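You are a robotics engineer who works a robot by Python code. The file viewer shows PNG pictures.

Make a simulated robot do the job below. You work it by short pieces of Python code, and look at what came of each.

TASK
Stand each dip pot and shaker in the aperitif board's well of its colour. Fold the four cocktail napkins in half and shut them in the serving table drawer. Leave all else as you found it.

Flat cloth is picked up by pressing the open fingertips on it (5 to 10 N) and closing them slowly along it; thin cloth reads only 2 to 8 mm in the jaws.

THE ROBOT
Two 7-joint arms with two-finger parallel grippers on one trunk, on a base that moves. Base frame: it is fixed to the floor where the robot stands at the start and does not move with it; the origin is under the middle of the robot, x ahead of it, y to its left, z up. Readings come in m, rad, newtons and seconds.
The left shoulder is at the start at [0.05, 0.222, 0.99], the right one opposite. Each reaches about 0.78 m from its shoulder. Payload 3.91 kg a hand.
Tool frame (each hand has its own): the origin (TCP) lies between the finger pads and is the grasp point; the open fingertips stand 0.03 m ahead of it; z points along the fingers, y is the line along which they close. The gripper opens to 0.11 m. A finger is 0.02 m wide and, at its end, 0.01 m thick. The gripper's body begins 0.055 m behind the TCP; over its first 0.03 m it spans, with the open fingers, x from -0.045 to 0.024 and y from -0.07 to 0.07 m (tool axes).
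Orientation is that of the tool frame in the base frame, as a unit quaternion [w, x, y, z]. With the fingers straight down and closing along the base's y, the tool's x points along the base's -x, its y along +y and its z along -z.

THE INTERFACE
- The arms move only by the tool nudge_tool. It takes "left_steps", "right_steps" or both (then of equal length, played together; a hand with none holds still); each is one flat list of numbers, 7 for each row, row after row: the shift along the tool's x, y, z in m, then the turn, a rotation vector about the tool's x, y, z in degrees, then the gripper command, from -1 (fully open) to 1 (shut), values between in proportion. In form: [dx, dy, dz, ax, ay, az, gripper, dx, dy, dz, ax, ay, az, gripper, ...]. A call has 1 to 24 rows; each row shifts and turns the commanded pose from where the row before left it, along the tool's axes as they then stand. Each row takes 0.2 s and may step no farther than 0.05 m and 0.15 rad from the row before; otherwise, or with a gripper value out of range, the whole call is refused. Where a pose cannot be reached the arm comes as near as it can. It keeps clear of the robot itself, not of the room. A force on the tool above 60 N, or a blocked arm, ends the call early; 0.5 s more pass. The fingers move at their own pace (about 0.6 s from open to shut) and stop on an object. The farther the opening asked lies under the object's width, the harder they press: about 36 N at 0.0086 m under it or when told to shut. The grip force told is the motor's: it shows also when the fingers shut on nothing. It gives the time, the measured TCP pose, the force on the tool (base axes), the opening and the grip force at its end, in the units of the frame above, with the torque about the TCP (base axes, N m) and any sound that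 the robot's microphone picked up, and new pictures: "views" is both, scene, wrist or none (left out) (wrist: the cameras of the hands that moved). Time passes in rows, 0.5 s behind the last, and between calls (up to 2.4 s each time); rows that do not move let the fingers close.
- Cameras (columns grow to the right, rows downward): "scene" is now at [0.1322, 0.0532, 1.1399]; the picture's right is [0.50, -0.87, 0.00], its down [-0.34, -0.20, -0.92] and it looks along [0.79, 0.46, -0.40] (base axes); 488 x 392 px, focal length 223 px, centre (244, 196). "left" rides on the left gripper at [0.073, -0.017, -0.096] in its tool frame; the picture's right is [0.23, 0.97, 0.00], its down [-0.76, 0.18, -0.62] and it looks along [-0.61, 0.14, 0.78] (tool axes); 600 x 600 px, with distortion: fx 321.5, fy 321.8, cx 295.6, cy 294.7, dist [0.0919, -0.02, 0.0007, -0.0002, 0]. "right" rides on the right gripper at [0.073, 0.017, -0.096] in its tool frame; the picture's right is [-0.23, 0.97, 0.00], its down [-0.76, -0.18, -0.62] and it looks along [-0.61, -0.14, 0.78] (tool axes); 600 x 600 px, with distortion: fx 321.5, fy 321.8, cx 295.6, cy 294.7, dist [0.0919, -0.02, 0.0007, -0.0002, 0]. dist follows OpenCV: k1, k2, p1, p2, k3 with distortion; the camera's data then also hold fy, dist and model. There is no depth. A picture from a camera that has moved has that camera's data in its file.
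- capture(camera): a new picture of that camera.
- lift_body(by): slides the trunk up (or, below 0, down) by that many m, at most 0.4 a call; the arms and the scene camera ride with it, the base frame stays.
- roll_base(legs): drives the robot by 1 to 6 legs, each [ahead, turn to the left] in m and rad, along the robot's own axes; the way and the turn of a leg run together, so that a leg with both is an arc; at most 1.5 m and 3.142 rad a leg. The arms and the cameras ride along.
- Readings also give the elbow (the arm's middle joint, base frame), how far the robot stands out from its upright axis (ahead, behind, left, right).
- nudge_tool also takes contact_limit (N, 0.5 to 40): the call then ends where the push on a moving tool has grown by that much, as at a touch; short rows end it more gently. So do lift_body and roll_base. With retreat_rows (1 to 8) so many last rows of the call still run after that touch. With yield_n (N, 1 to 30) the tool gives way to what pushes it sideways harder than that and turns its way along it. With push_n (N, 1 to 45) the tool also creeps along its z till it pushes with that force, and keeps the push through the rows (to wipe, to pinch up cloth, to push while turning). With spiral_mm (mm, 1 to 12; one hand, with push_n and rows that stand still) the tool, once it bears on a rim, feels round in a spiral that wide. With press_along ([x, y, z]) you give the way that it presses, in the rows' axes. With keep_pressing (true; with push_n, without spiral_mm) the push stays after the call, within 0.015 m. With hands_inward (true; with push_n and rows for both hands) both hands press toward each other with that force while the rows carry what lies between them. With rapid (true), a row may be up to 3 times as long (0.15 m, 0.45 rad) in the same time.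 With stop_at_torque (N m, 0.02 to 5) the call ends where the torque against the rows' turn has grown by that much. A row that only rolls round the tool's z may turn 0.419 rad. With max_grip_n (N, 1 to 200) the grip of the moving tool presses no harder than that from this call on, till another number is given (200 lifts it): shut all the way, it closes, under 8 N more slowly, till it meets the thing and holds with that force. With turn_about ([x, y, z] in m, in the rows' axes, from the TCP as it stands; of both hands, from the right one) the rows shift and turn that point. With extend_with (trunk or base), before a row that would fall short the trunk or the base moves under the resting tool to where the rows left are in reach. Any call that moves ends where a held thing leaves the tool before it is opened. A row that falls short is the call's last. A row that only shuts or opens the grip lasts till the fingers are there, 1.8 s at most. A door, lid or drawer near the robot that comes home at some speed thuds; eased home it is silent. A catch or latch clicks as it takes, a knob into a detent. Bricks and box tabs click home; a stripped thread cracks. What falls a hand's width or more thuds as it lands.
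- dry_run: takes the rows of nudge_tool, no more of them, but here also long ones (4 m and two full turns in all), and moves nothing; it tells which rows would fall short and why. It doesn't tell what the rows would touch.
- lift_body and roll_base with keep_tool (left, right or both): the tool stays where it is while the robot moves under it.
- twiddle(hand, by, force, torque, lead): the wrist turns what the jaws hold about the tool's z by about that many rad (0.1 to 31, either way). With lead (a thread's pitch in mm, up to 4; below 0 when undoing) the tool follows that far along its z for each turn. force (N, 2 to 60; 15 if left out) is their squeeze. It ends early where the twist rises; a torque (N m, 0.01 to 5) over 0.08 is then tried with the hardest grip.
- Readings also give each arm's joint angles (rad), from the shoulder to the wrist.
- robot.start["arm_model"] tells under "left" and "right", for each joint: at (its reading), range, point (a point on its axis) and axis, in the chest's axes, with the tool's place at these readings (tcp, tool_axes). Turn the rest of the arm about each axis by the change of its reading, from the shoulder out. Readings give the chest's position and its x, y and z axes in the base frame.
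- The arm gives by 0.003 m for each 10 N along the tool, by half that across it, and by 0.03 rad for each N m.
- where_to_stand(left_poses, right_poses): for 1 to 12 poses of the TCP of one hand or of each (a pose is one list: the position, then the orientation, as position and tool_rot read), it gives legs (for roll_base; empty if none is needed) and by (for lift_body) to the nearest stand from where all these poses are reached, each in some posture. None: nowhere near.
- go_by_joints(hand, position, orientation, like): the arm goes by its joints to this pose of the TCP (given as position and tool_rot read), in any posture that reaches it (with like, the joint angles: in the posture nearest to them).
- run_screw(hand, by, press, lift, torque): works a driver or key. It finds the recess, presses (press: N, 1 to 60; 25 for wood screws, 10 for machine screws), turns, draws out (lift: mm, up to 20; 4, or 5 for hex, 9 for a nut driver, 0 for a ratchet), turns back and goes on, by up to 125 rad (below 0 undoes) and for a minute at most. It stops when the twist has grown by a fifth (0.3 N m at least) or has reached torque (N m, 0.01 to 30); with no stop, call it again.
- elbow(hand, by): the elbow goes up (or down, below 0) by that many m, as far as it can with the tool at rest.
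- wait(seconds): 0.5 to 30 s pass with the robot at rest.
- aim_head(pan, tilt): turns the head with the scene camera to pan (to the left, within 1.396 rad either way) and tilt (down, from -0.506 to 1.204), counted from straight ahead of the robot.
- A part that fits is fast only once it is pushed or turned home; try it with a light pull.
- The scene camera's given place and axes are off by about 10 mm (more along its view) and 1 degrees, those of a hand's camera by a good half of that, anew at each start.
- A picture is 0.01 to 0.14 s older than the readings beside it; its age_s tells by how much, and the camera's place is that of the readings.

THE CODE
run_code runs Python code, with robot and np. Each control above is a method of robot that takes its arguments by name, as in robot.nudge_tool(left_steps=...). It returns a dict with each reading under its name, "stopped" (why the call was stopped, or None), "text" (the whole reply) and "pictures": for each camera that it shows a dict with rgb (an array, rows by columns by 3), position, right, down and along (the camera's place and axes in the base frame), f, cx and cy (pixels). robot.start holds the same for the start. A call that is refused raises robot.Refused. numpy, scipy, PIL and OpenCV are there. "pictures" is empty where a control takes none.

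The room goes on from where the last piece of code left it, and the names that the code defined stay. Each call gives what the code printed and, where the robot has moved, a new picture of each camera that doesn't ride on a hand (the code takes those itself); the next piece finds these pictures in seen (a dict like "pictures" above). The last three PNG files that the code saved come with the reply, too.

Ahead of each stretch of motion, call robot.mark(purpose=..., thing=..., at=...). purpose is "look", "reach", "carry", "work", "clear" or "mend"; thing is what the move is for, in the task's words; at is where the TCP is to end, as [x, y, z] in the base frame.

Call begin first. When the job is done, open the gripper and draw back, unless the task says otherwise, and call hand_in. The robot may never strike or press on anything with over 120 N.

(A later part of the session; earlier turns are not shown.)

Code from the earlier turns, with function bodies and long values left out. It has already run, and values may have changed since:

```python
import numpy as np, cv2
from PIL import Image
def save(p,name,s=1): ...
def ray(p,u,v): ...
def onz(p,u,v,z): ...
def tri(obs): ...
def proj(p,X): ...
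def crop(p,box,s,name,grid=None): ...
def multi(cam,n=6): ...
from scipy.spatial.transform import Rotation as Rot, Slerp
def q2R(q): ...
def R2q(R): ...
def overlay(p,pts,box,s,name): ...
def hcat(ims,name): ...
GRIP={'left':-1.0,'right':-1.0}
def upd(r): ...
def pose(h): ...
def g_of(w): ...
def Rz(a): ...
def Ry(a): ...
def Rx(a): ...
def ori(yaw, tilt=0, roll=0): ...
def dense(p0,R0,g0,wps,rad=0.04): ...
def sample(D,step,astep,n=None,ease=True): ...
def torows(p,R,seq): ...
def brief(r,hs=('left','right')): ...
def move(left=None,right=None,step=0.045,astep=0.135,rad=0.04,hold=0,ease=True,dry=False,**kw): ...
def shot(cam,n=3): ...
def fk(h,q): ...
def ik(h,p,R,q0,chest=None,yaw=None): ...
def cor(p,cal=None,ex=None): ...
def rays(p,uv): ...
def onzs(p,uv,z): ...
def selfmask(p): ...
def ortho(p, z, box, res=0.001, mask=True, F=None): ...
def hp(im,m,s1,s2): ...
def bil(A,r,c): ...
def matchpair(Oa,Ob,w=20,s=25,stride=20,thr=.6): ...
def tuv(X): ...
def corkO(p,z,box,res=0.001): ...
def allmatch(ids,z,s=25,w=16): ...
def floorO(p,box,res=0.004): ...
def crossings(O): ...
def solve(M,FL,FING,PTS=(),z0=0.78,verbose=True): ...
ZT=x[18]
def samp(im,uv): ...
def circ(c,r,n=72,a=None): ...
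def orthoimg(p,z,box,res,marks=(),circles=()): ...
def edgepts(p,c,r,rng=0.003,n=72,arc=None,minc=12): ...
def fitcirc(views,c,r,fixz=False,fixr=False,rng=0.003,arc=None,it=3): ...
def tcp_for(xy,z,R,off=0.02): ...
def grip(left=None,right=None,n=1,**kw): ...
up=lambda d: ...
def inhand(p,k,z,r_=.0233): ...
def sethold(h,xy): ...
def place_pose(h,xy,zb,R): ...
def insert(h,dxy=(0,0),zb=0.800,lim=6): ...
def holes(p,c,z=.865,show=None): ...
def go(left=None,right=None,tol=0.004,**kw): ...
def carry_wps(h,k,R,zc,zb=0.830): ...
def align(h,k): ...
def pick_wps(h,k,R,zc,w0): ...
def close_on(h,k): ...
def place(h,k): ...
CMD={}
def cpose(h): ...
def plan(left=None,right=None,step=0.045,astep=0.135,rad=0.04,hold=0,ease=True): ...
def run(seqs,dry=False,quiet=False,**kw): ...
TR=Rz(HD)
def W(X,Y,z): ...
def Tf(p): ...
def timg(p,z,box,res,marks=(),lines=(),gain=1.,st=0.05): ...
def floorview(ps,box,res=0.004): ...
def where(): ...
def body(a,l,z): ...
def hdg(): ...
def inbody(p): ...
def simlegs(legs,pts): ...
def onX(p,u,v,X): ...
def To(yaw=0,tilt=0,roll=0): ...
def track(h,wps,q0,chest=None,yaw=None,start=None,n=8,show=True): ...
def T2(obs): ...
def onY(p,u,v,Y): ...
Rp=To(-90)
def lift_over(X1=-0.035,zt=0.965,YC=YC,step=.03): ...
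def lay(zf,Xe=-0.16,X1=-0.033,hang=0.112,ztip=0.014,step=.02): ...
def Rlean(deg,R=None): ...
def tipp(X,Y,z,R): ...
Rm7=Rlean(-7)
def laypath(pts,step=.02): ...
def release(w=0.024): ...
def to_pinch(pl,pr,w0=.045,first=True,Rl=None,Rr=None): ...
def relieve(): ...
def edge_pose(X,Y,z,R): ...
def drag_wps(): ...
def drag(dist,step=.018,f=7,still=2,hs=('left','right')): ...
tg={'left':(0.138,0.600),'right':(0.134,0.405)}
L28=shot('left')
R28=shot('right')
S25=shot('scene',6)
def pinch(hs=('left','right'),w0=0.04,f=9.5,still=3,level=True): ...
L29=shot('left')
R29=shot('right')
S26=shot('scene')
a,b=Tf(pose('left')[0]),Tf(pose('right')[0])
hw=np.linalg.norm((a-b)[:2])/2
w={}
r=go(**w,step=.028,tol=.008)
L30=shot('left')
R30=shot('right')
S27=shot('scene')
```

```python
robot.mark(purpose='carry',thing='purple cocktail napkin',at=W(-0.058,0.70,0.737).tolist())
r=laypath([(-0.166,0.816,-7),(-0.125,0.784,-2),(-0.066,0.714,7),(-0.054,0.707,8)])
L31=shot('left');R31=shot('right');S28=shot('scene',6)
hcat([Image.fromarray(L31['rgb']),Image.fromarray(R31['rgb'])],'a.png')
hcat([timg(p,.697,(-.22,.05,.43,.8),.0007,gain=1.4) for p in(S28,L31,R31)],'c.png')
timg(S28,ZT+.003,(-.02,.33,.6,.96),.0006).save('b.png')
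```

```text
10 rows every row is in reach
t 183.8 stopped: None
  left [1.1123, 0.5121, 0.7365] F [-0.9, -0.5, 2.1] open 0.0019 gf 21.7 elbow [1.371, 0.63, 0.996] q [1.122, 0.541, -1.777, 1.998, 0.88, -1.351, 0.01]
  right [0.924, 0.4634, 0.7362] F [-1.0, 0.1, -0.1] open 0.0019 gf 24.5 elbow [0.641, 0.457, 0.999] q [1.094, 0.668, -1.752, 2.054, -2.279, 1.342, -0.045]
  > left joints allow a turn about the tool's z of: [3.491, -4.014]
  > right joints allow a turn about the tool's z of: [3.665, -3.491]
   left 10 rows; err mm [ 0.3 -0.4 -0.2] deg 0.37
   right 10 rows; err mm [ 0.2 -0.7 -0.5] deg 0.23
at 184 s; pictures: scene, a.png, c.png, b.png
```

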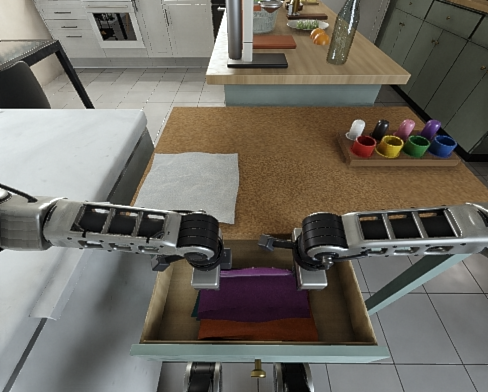

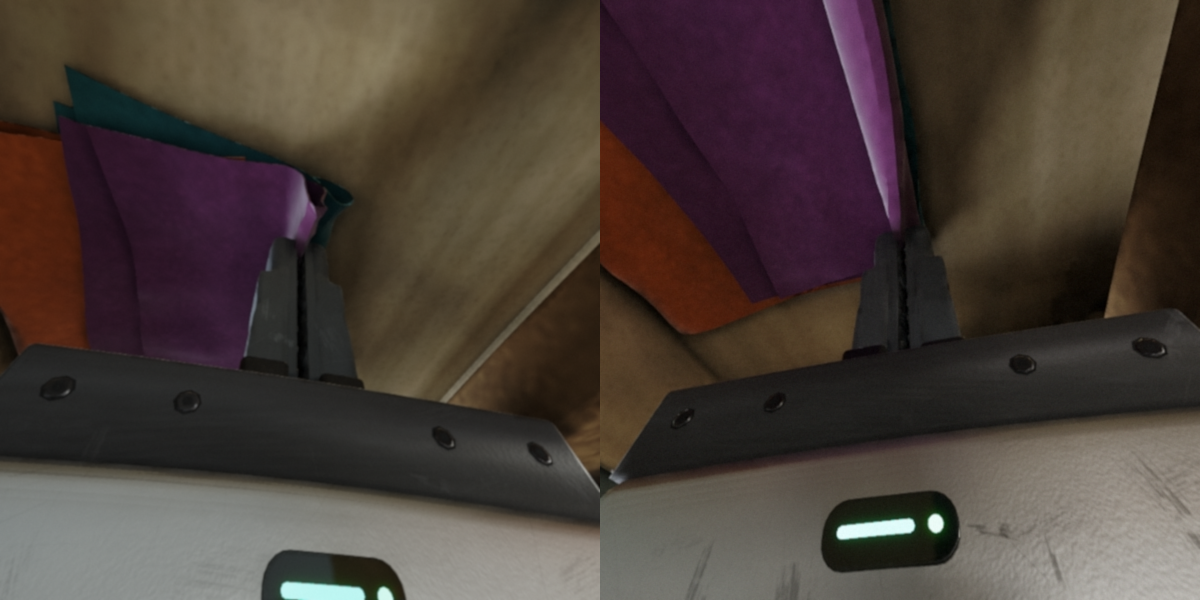

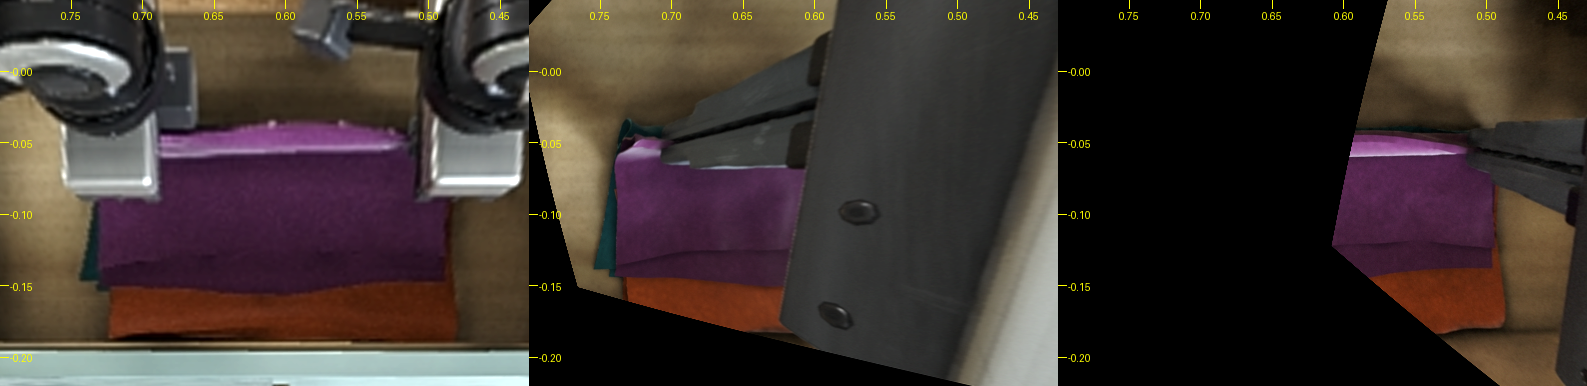

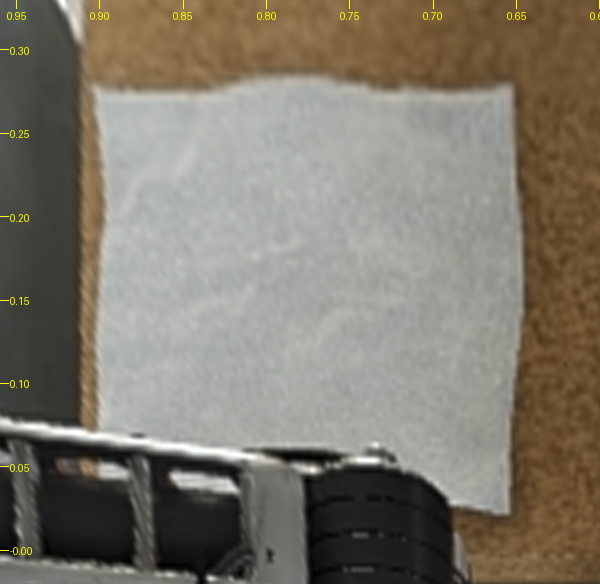

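```python
tg={'left':(0.149,0.871),'right':(0.151,0.676)}
w=to_pinch(tg['left'],tg['right'],w0=.043); d=move(**w,step=.04,dry=True)
assert 'every row is in reach' in d['text']
robot.mark(purpose='clear',thing='purple cocktail napkin',at=(pose('left')[0]+up(.14)).tolist())
release(); w=to_pinch(tg['left'],tg['right'],w0=.043)
robot.mark(purpose='reach',thing='white cocktail napkin',at=w['left'][-1][0].tolist())
r=go(**w,step=.04); CMD.clear(); print(Tf(pose('left')[0]),Tf(pose('right')[0]))
L32=shot('left');R32=shot('right');S29=shot('scene',6)
hcat([timg(p,ZT+.003,(-.02,.32,.6,.96),.0007,marks=list(tg.values())) for p in(L32,R32)],'a.png')
timg(S29,.697,(-.22,.05,.38,.83),.0005,gain=1.5).save('b.png')
```

```text
13 rows every row is in reach
t 184.4 stopped: None
  left [1.1123, 0.512, 0.7366] F [-0.9, -0.5, 2.1] open 0.024 gf 0.0 elbow [1.371, 0.63, 0.996] q [1.122, 0.541, -1.777, 1.998, 0.88, -1.351, 0.01]
  right [0.9241, 0.4636, 0.7373] F [-1.4, -0.3, -0.7] open 0.024 gf 0.1 elbow [0.641, 0.457, 0.999] q [1.096, 0.668, -1.751, 2.058, -2.278, 1.344, -0.045]
  > left joints allow a turn about the tool's z of: [3.491, -4.014]
  > right joints allow a turn about the tool's z of: [3.665, -3.491]
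13 rows every row is in reach
t 187.5 stopped: None
  left [1.3264, 0.3539, 0.8335] F [-2.2, -1.1, 3.6] open 0.043 gf 0.1 elbow [1.399, 0.631, 1.062] q [1.358, 0.649, -1.515, 1.23, 1.436, -1.443, -0.991]
  right [1.1376, 0.304, 0.8336] F [0.5, -1.3, 0.5] open 0.043 gf 0.1 elbow [0.894, 0.456, 1.058] q [1.372, -0.188, -1.52, 0.63, -1.761, 1.464, -0.737]
  > left joints allow a turn about the tool's z of: [1.92, -4.014]
  > right joints allow a turn about the tool's z of: [3.665, -2.269]
   left 13 rows; err mm [ 0.9  0.5 -0.3] deg 0.32
   right 13 rows; err mm [ 0.5  1.  -0.2] deg 0.33
[0.1487 0.872  0.8335] [0.1501 0.6767 0.8336]
at 187 s; pictures: scene, a.png, b.png
```

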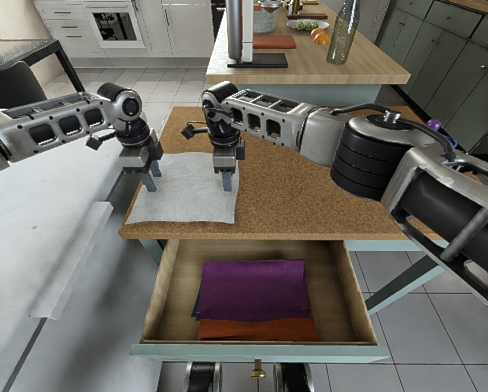

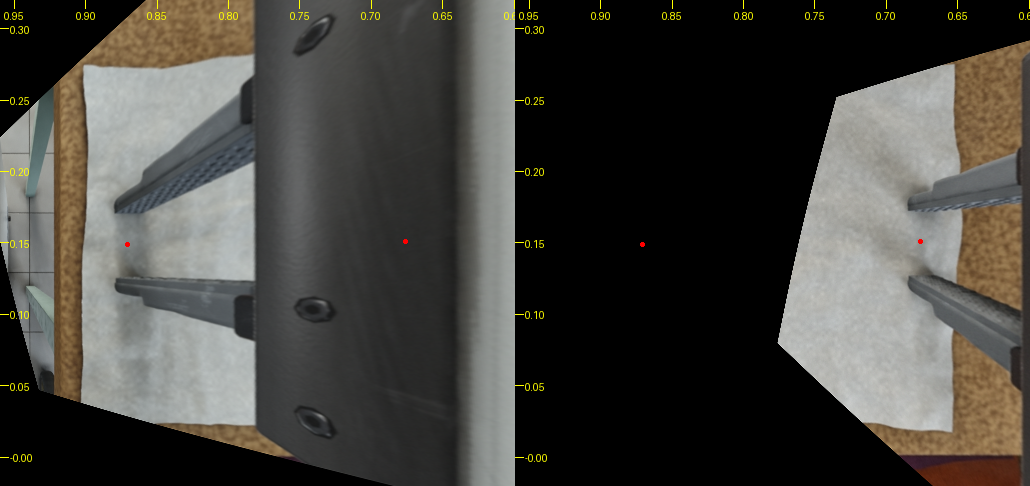

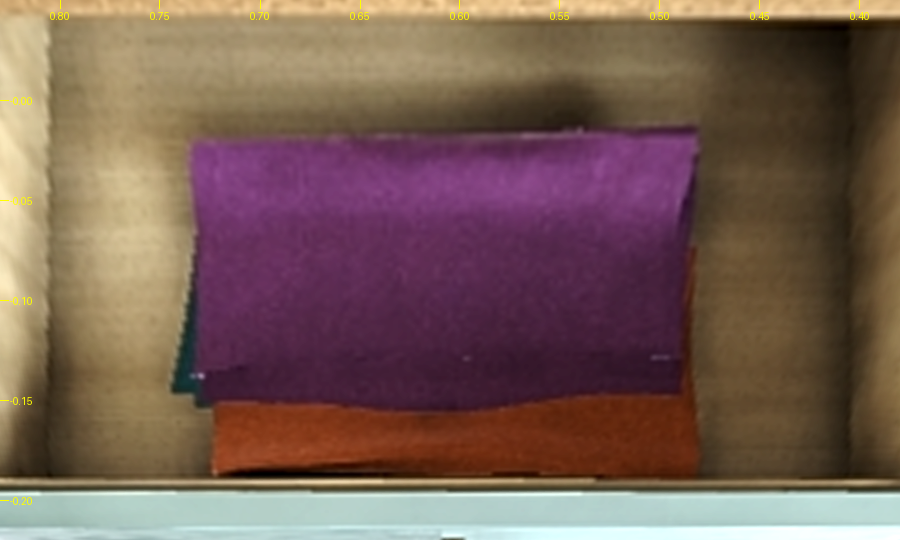

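```python
robot.mark(purpose='work',thing='white cocktail napkin',at=pose('left')[0].tolist())
r=pinch(w0=.043,f=10)
if r['stopped'] and 'held thing' in r['stopped'] and min(r['left_opening'],r['right_opening'])>.015:
    r=pinch(w0=min(r['left_opening'],r['right_opening']),still=2,level=False)
L33=shot('left');R33=shot('right');S30=shot('scene')
hcat([timg(p,ZT+.003,(-.02,.32,.6,.96),.0007) for p in(S30,L33,R33)],'a.png')
hcat([Image.fromarray(L33['rgb']),Image.fromarray(R33['rgb'])],'b.png')
```

```text
t 189.9 stopped: None
  left [1.3257, 0.3539, 0.8311] F [-1.4, 1.3, 8.4] open 0.0019 gf 29.7 elbow [1.398, 0.63, 1.061] q [1.351, 0.646, -1.515, 1.227, 1.426, -1.436, -0.995]
  right [1.1383, 0.304, 0.8313] F [0.5, -1.3, 11.5] open 0.0019 gf 20.0 elbow [0.897, 0.457, 1.057] q [1.367, -0.199, -1.52, 0.607, -1.759, 1.456, -0.754]
  > left joints allow a turn about the tool's z of: [1.92, -4.014]
  > right joints allow a turn about the tool's z of: [3.665, -2.269]
[array([0.1486, 0.8713, 0.8311]), array([0.1503, 0.6774, 0.8313])]
at 190 s; pictures: scene, a.png, b.png
```

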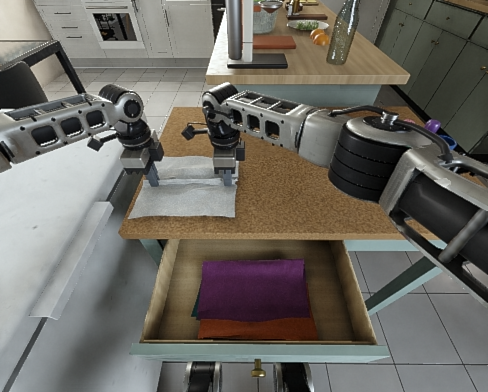

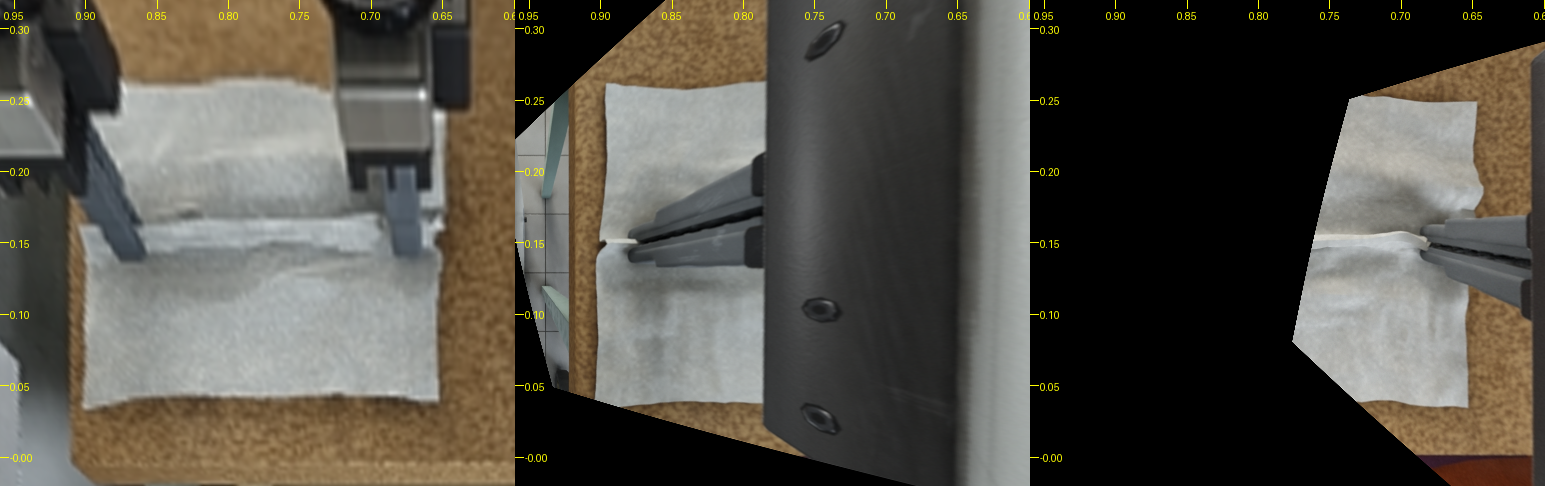

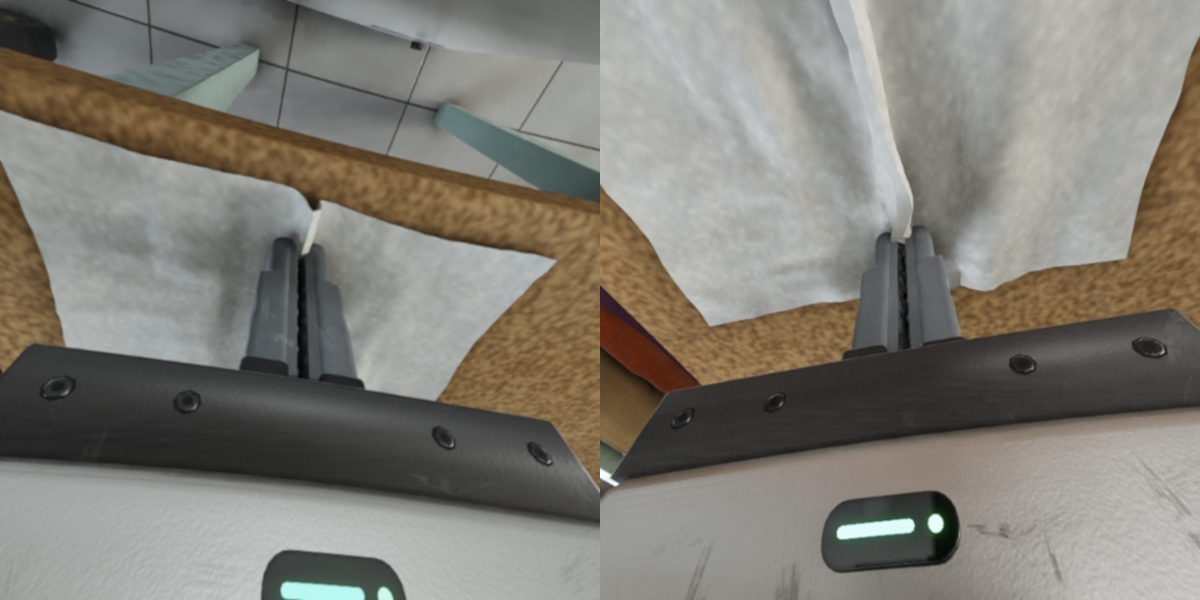

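```python
robot.mark(purpose='work',thing='white cocktail napkin',at=W(-0.04,0.70,0.967).tolist())
r=lift_over(X1=-0.04,zt=0.968,YC=0.607,step=.032); CMD.clear()
L34=shot('left');R34=shot('right');S31=shot('scene',6)
hcat([Image.fromarray(L34['rgb']),Image.fromarray(R34['rgb'])],'a.png');save(S31,'b.png',2)
print(Tf(pose('left')[0]),Tf(pose('right')[0]))
```

```text
14 rows every row is in reach
t 193.2 stopped: None
  left [1.117, 0.4936, 0.9671] F [-1.0, -1.9, 1.6] open 0.0019 gf 30.1 elbow [1.38, 0.605, 1.115] q [1.56, 0.55, -1.41, 2.046, 1.635, -1.714, -0.082]
  right [0.9281, 0.4458, 0.9662] F [3.2, -1.2, -1.1] open 0.0019 gf 20.4 elbow [0.645, 0.43, 1.1] q [1.492, 0.681, -1.333, 2.114, -1.518, 1.759, -0.124]
  > left joints allow a turn about the tool's z of: [2.793, -3.142]
  > right joints allow a turn about the tool's z of: [3.142, -2.793]
   left 14 rows; err mm [ 0.3 -1.3 -3.9] deg 0.3
   right 14 rows; err mm [-0.8 -0.9 -4.8] deg 0.64
[-0.0387  0.7039  0.9671] [-0.0393  0.5091  0.9662]
at 195 s; pictures: scene, a.png, b.png
```

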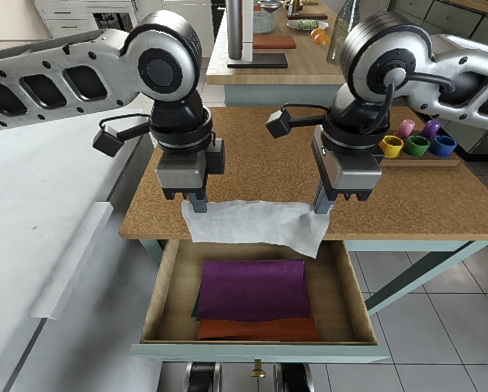

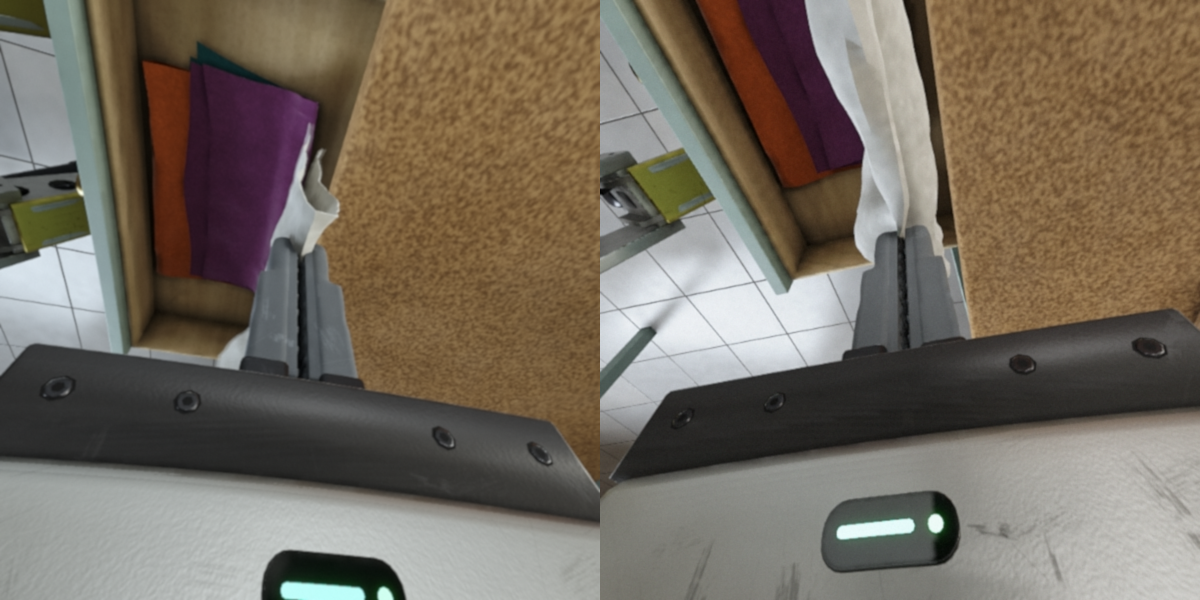

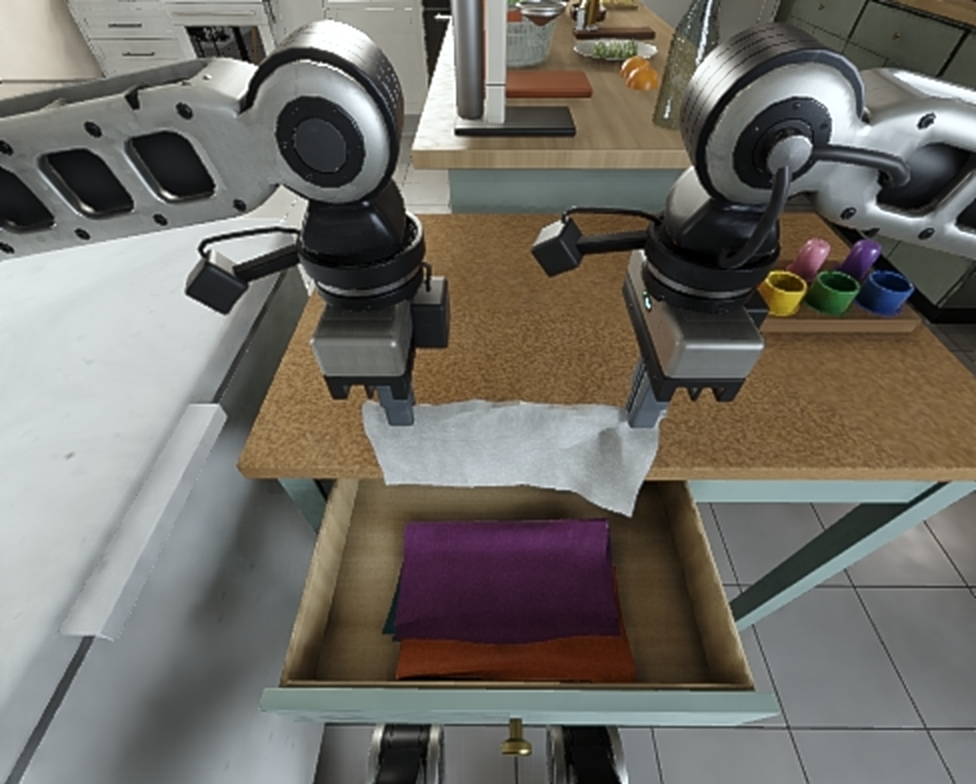

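```python
print('purple crease left',T2([(L34,319,102),(S31,202.5,261)]),'purple free left',T2([(L34,191,57),(S31,198,320)]),'orange crease left',T2([(L34,143,61),(S31,198.5,339)]))
print('white near-left bottom',T2([(L34,311,122),(S31,193,242)]))
for z in(.815,.825,.835): print(Tf(onz(cor(S31),315.5,258,z)),Tf(onz(cor(S31),250,242,z)),Tf(onz(cor(S31),193,242,z)))
hcat([timg(p,.70,(-.22,.05,.43,.8),.0007,gain=1.5) for p in(S31,L34,R34)],'c.png')
```

```text
purple crease left (array([-0.0242,  0.7349,  0.7027]), array([1.4, 1.4])) purple free left (array([-0.1495,  0.7347,  0.6727]), array([3.1, 3.1])) orange crease left (array([-0.1875,  0.724 ,  0.6921]), array([1.8, 1.8]))
white near-left bottom (array([-0.036 ,  0.7369,  0.8169]), array([1.9, 1.9]))
[-0.0677  0.4895  0.815 ] [-0.0329  0.6179  0.815 ] [-0.0335  0.7362  0.815 ]
[-0.0725  0.4928  0.825 ] [-0.0386  0.6181  0.825 ] [-0.0391  0.7335  0.825 ]
[-0.0773  0.4962  0.835 ] [-0.0442  0.6184  0.835 ] [-0.0447  0.7309  0.835 ]
at 195 s; pictures: c.png
```

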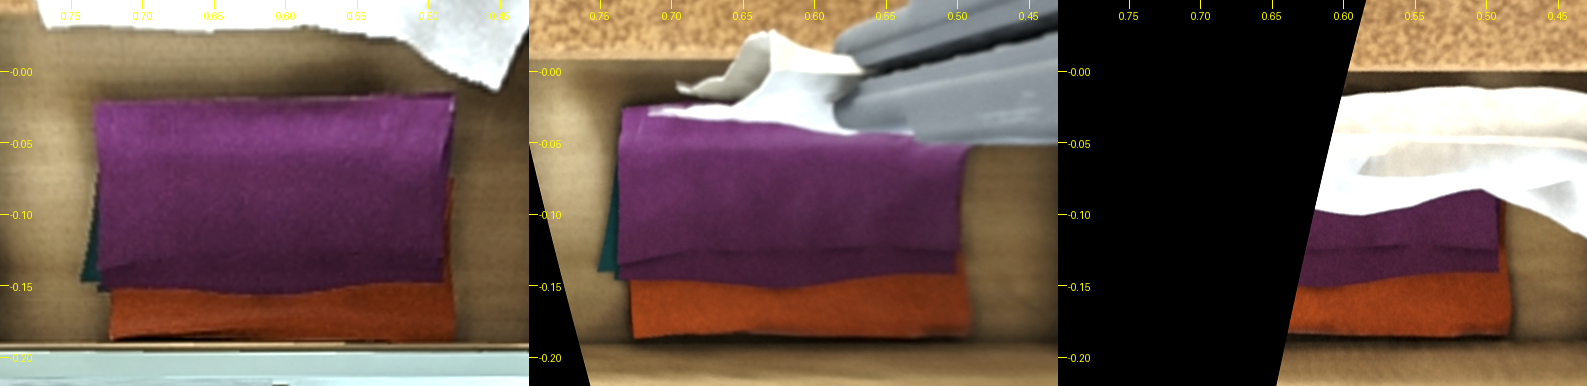

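```python
robot.mark(purpose='carry',thing='white cocktail napkin',at=W(-0.16,0.70,0.74).tolist())
r=laypath([(-0.04,0.826,0),(-0.088,0.80,0),(-0.112,0.775,0),(-0.151,0.716,0),(-0.162,0.709,0)],step=.018)
L35=shot('left');R35=shot('right');S32=shot('scene')
hcat([Image.fromarray(L35['rgb']),Image.fromarray(R35['rgb'])],'a.png')
hcat([timg(p,.70,(-.22,.05,.43,.8),.0007,gain=1.2) for p in(S32,L35,R35)],'c.png')
```

```text
17 rows every row is in reach
t 198.4 stopped: None
  left [1.0854, 0.613, 0.7392] F [-0.3, -2.9, 1.7] open 0.0019 gf 30.1 elbow [1.368, 0.638, 0.98] q [1.061, 0.538, -1.855, 2.222, 0.89, -1.438, 0.222]
  right [0.8972, 0.5644, 0.7386] F [2.5, -2.3, -0.8] open 0.0019 gf 20.4 elbow [0.627, 0.477, 0.973] q [0.958, 0.703, -1.77, 2.288, -2.32, 1.466, 0.11]
  > left joints allow a turn about the tool's z of: [3.665, -3.665]
  > right joints allow a turn about the tool's z of: [3.665, -3.665]
   left 17 rows; err mm [-0.9 -0.1  0.2] deg 0.48
   right 17 rows; err mm [-0.4 -0.2 -0.4] deg 0.32
at 198 s; pictures: scene, a.png, c.png
```

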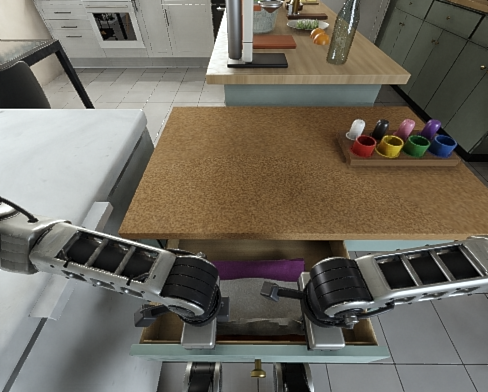

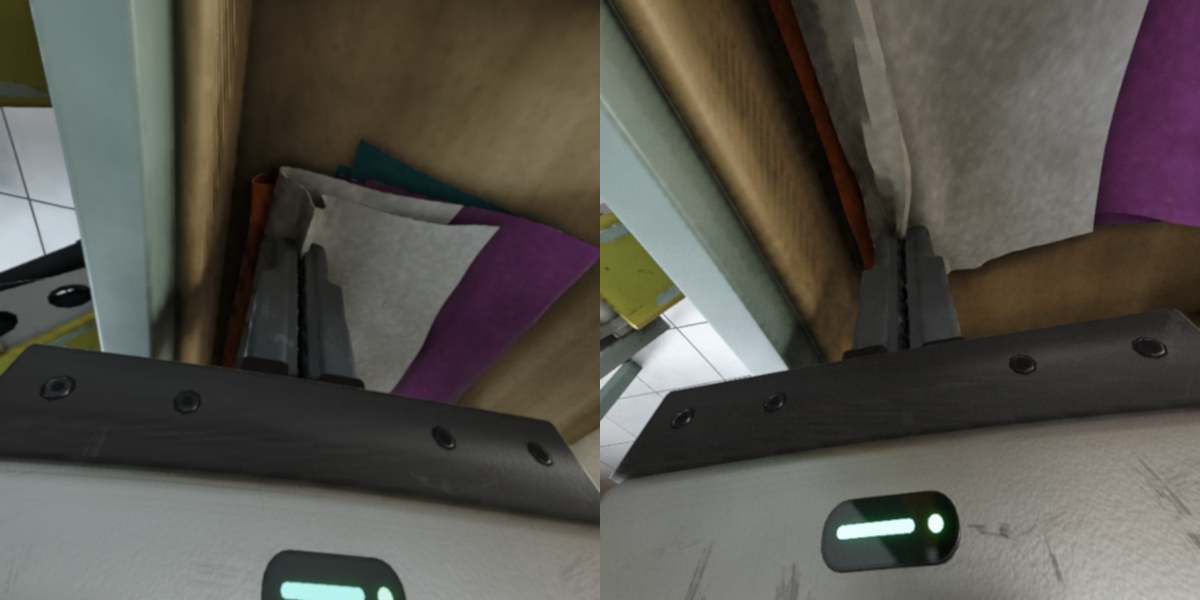

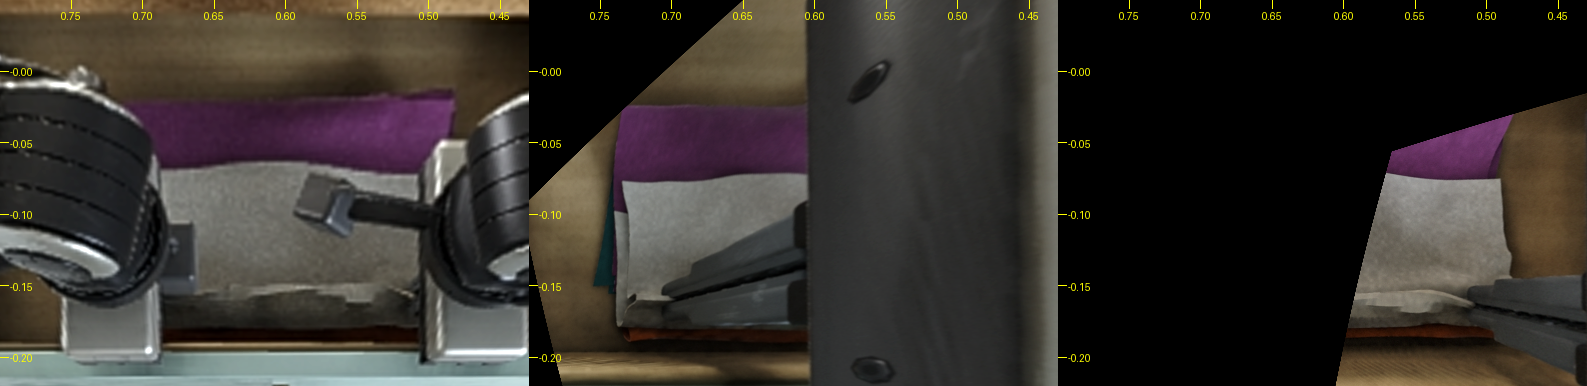

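```python
r=laypath([(-0.171,0.718,0)],step=.007)
L36=shot('left');R36=shot('right');S33=shot('scene')
hcat([Image.fromarray(L36['rgb']),Image.fromarray(R36['rgb'])],'a.png')
hcat([timg(p,.70,(-.22,.05,.43,.8),.0007,gain=1.2) for p in(S33,L36,R36)],'c.png')
```

```text
2 rows every row is in reach
t 199.3 stopped: None
  left [1.0828, 0.6212, 0.7487] F [-2.6, -3.0, 0.1] open 0.0019 gf 29.9 elbow [1.368, 0.637, 0.981] q [1.065, 0.536, -1.85, 2.264, 0.894, -1.468, 0.253]
  right [0.8944, 0.573, 0.7475] F [2.0, -1.5, -2.5] open 0.0019 gf 19.9 elbow [0.625, 0.477, 0.974] q [0.96, 0.709, -1.768, 2.334, -2.321, 1.496, 0.14]
  > left joints allow a turn about the tool's z of: [3.84, -3.491]
  > right joints allow a turn about the tool's z of: [3.665, -3.665]
   left 2 rows; err mm [-0.4 -0.4  0.7] deg 0.48
   right 2 rows; err mm [-0.5 -0.2 -0.5] deg 0.32
at 199 s; pictures: scene, a.png, c.png
```

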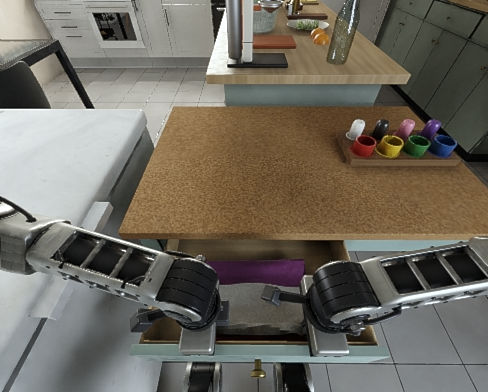

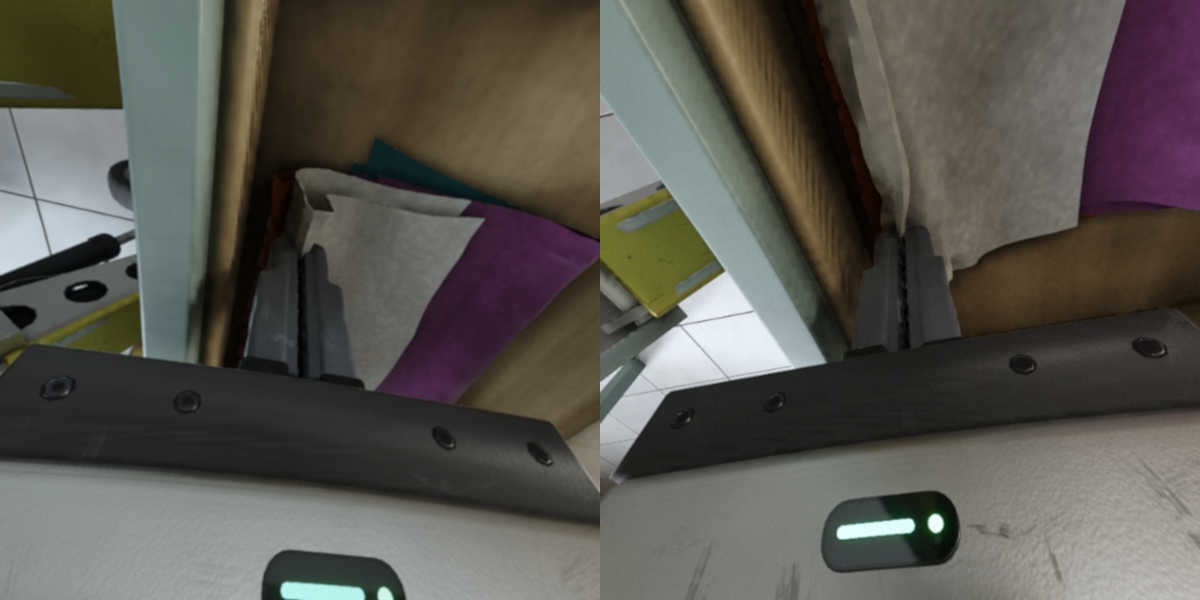

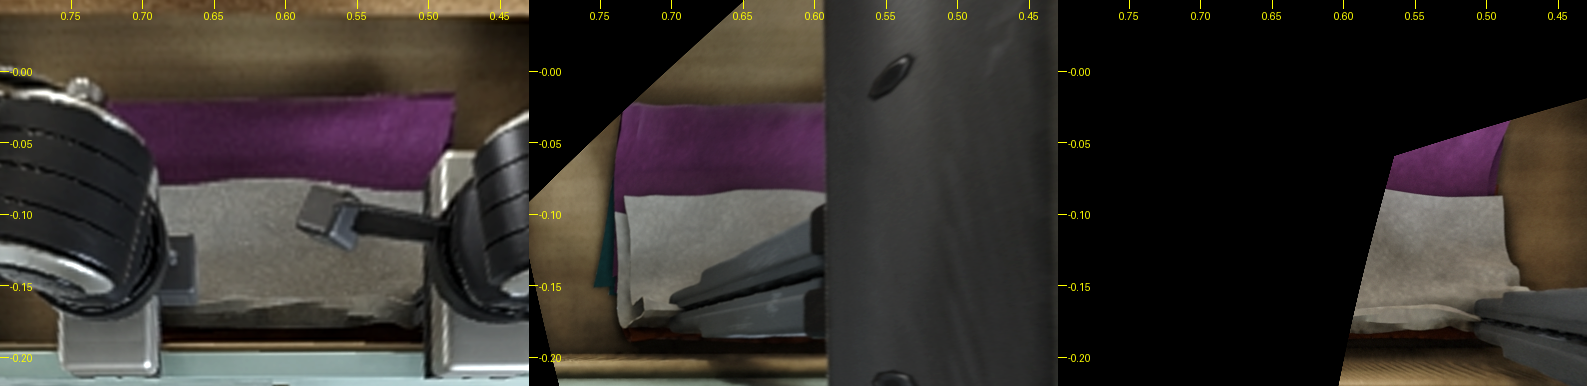

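```python
robot.mark(purpose='clear',thing='white cocktail napkin',at=W(-0.08,0.79,0.93).tolist())
seq={}
for h in('left','right'):
    p0,R0_=cpose(h); e=TR@np.array([1.,0,0])
    seq[h]=[(p0+e*.002,R0_,g_of(.018)),(p0+e*.005,R0_,g_of(.018))]
r=run(seq)
pl,pr=Tf(cpose('left')[0]),Tf(cpose('right')[0])
r=go(left=[(W(pl[0]+.003,pl[1],.80),Rp,None,.02),(W(-0.08,0.79,0.93),Rp)],right=[(W(pr[0]+.003,pr[1],.80),Rp,None,.02),(W(-0.10,0.50,0.89),To(-50,10),g_of(.048))],step=.03)
L37=shot('left');R37=shot('right');S34=shot('scene',6)
hcat([Image.fromarray(L37['rgb']),Image.fromarray(R37['rgb'])],'a.png')
hcat([timg(p,.70,(-.22,.05,.43,.8),.0007,gain=1.2) for p in(S34,L37,R37)],'c.png')
```

```text
t 200.0 stopped: None
  left [1.0842, 0.6165, 0.7487] F [-0.7, -0.9, 1.3] open 0.0178 gf 0.0 elbow [1.368, 0.635, 0.985] q [1.082, 0.536, -1.857, 2.25, 0.906, -1.452, 0.246]
  right [0.8949, 0.5681, 0.7475] F [-0.1, -0.1, -1.4] open 0.018 gf 0.0 elbow [0.625, 0.476, 0.976] q [0.965, 0.712, -1.763, 2.321, -2.311, 1.487, 0.124]
  > left joints allow a turn about the tool's z of: [3.84, -3.491]
  > right joints allow a turn about the tool's z of: [3.665, -3.665]
   left 2 rows; err mm [-0.2 -0.2  0.7] deg 0.49
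   right 2 rows; err mm [-1.3 -0.3 -0.5] deg 0.39
9 rows every row is in reach
t 202.2 stopped: None
  left [1.1903, 0.5548, 0.9309] F [-0.7, -1.2, -0.4] open 0.0178 gf 0.0 elbow [1.444, 0.69, 1.099] q [1.48, 0.909, -1.445, 2.321, 1.571, -1.648, -0.166]
  right [0.9045, 0.5024, 0.8897] F [-0.3, 0.3, -2.8] open 0.0463 gf 0.2 elbow [0.654, 0.43, 1.074] q [1.408, 0.646, -1.578, 2.381, -1.826, 1.751, -0.539]
  > left joints allow a turn about the tool's z of: [2.793, -3.142]
  > right joints allow a turn about the tool's z of: [3.491, -2.443]
   left 9 rows; err mm [ 0.2 -0.3  0.9] deg 0.38
   right 9 rows; err mm [ 0.3  0.1 -0.3] deg 0.46
at 202 s; pictures: scene, a.png, c.png
```

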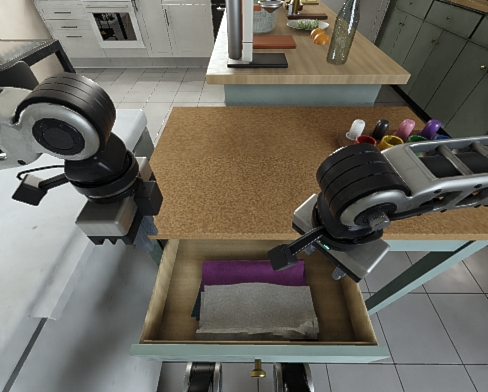

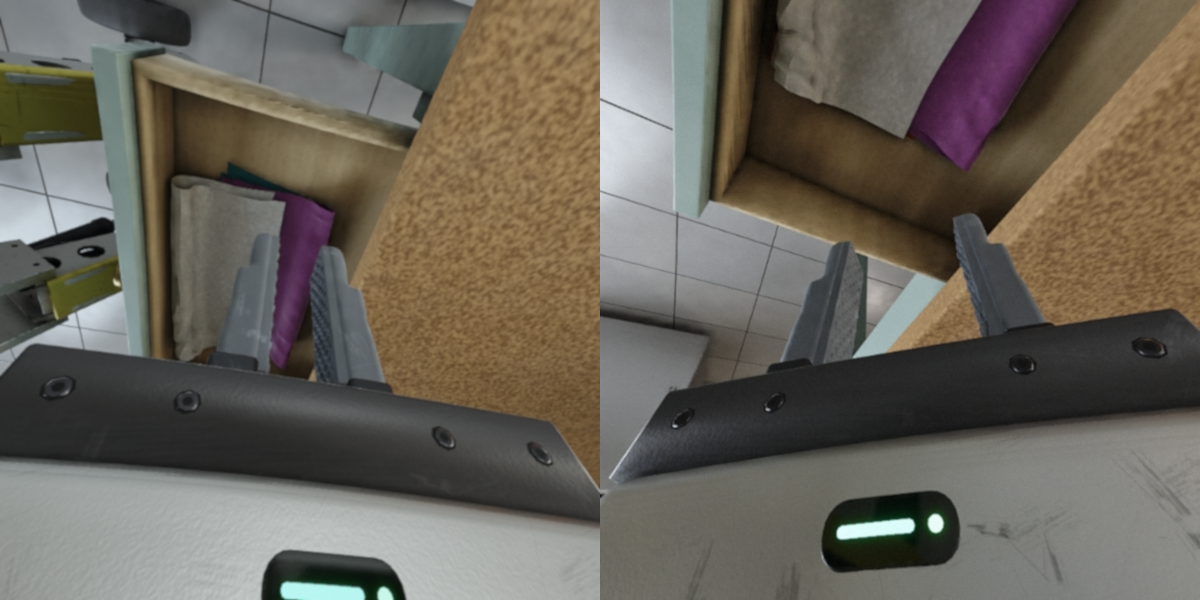

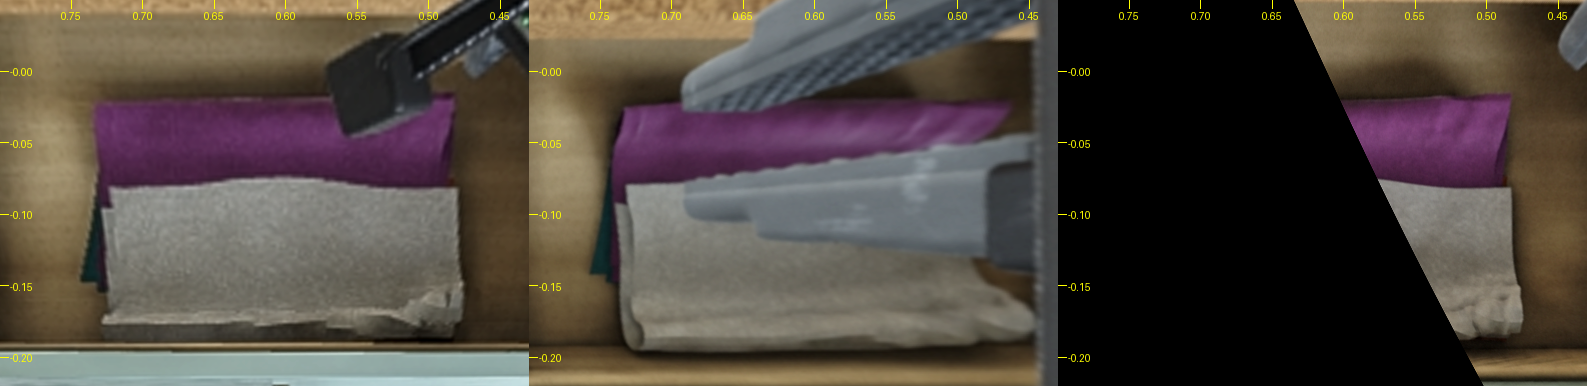

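```python
def bright(p,g): q=dict(p); q['rgb']=np.clip(p['rgb']*g,0,255).astype(np.uint8); return q
L37=shot('left',8);R37=shot('right',8)
crop(bright(L37,1.6),(150,150,290,380),5,'a.png',10)
crop(bright(R37,1.8),(150,0,330,160),6,'b.png',10)
crop(bright(S34,1.5),(180,250,335,350),9,'c.png',10)
```

```text
at 202 s; pictures: a.png, b.png, c.png
```

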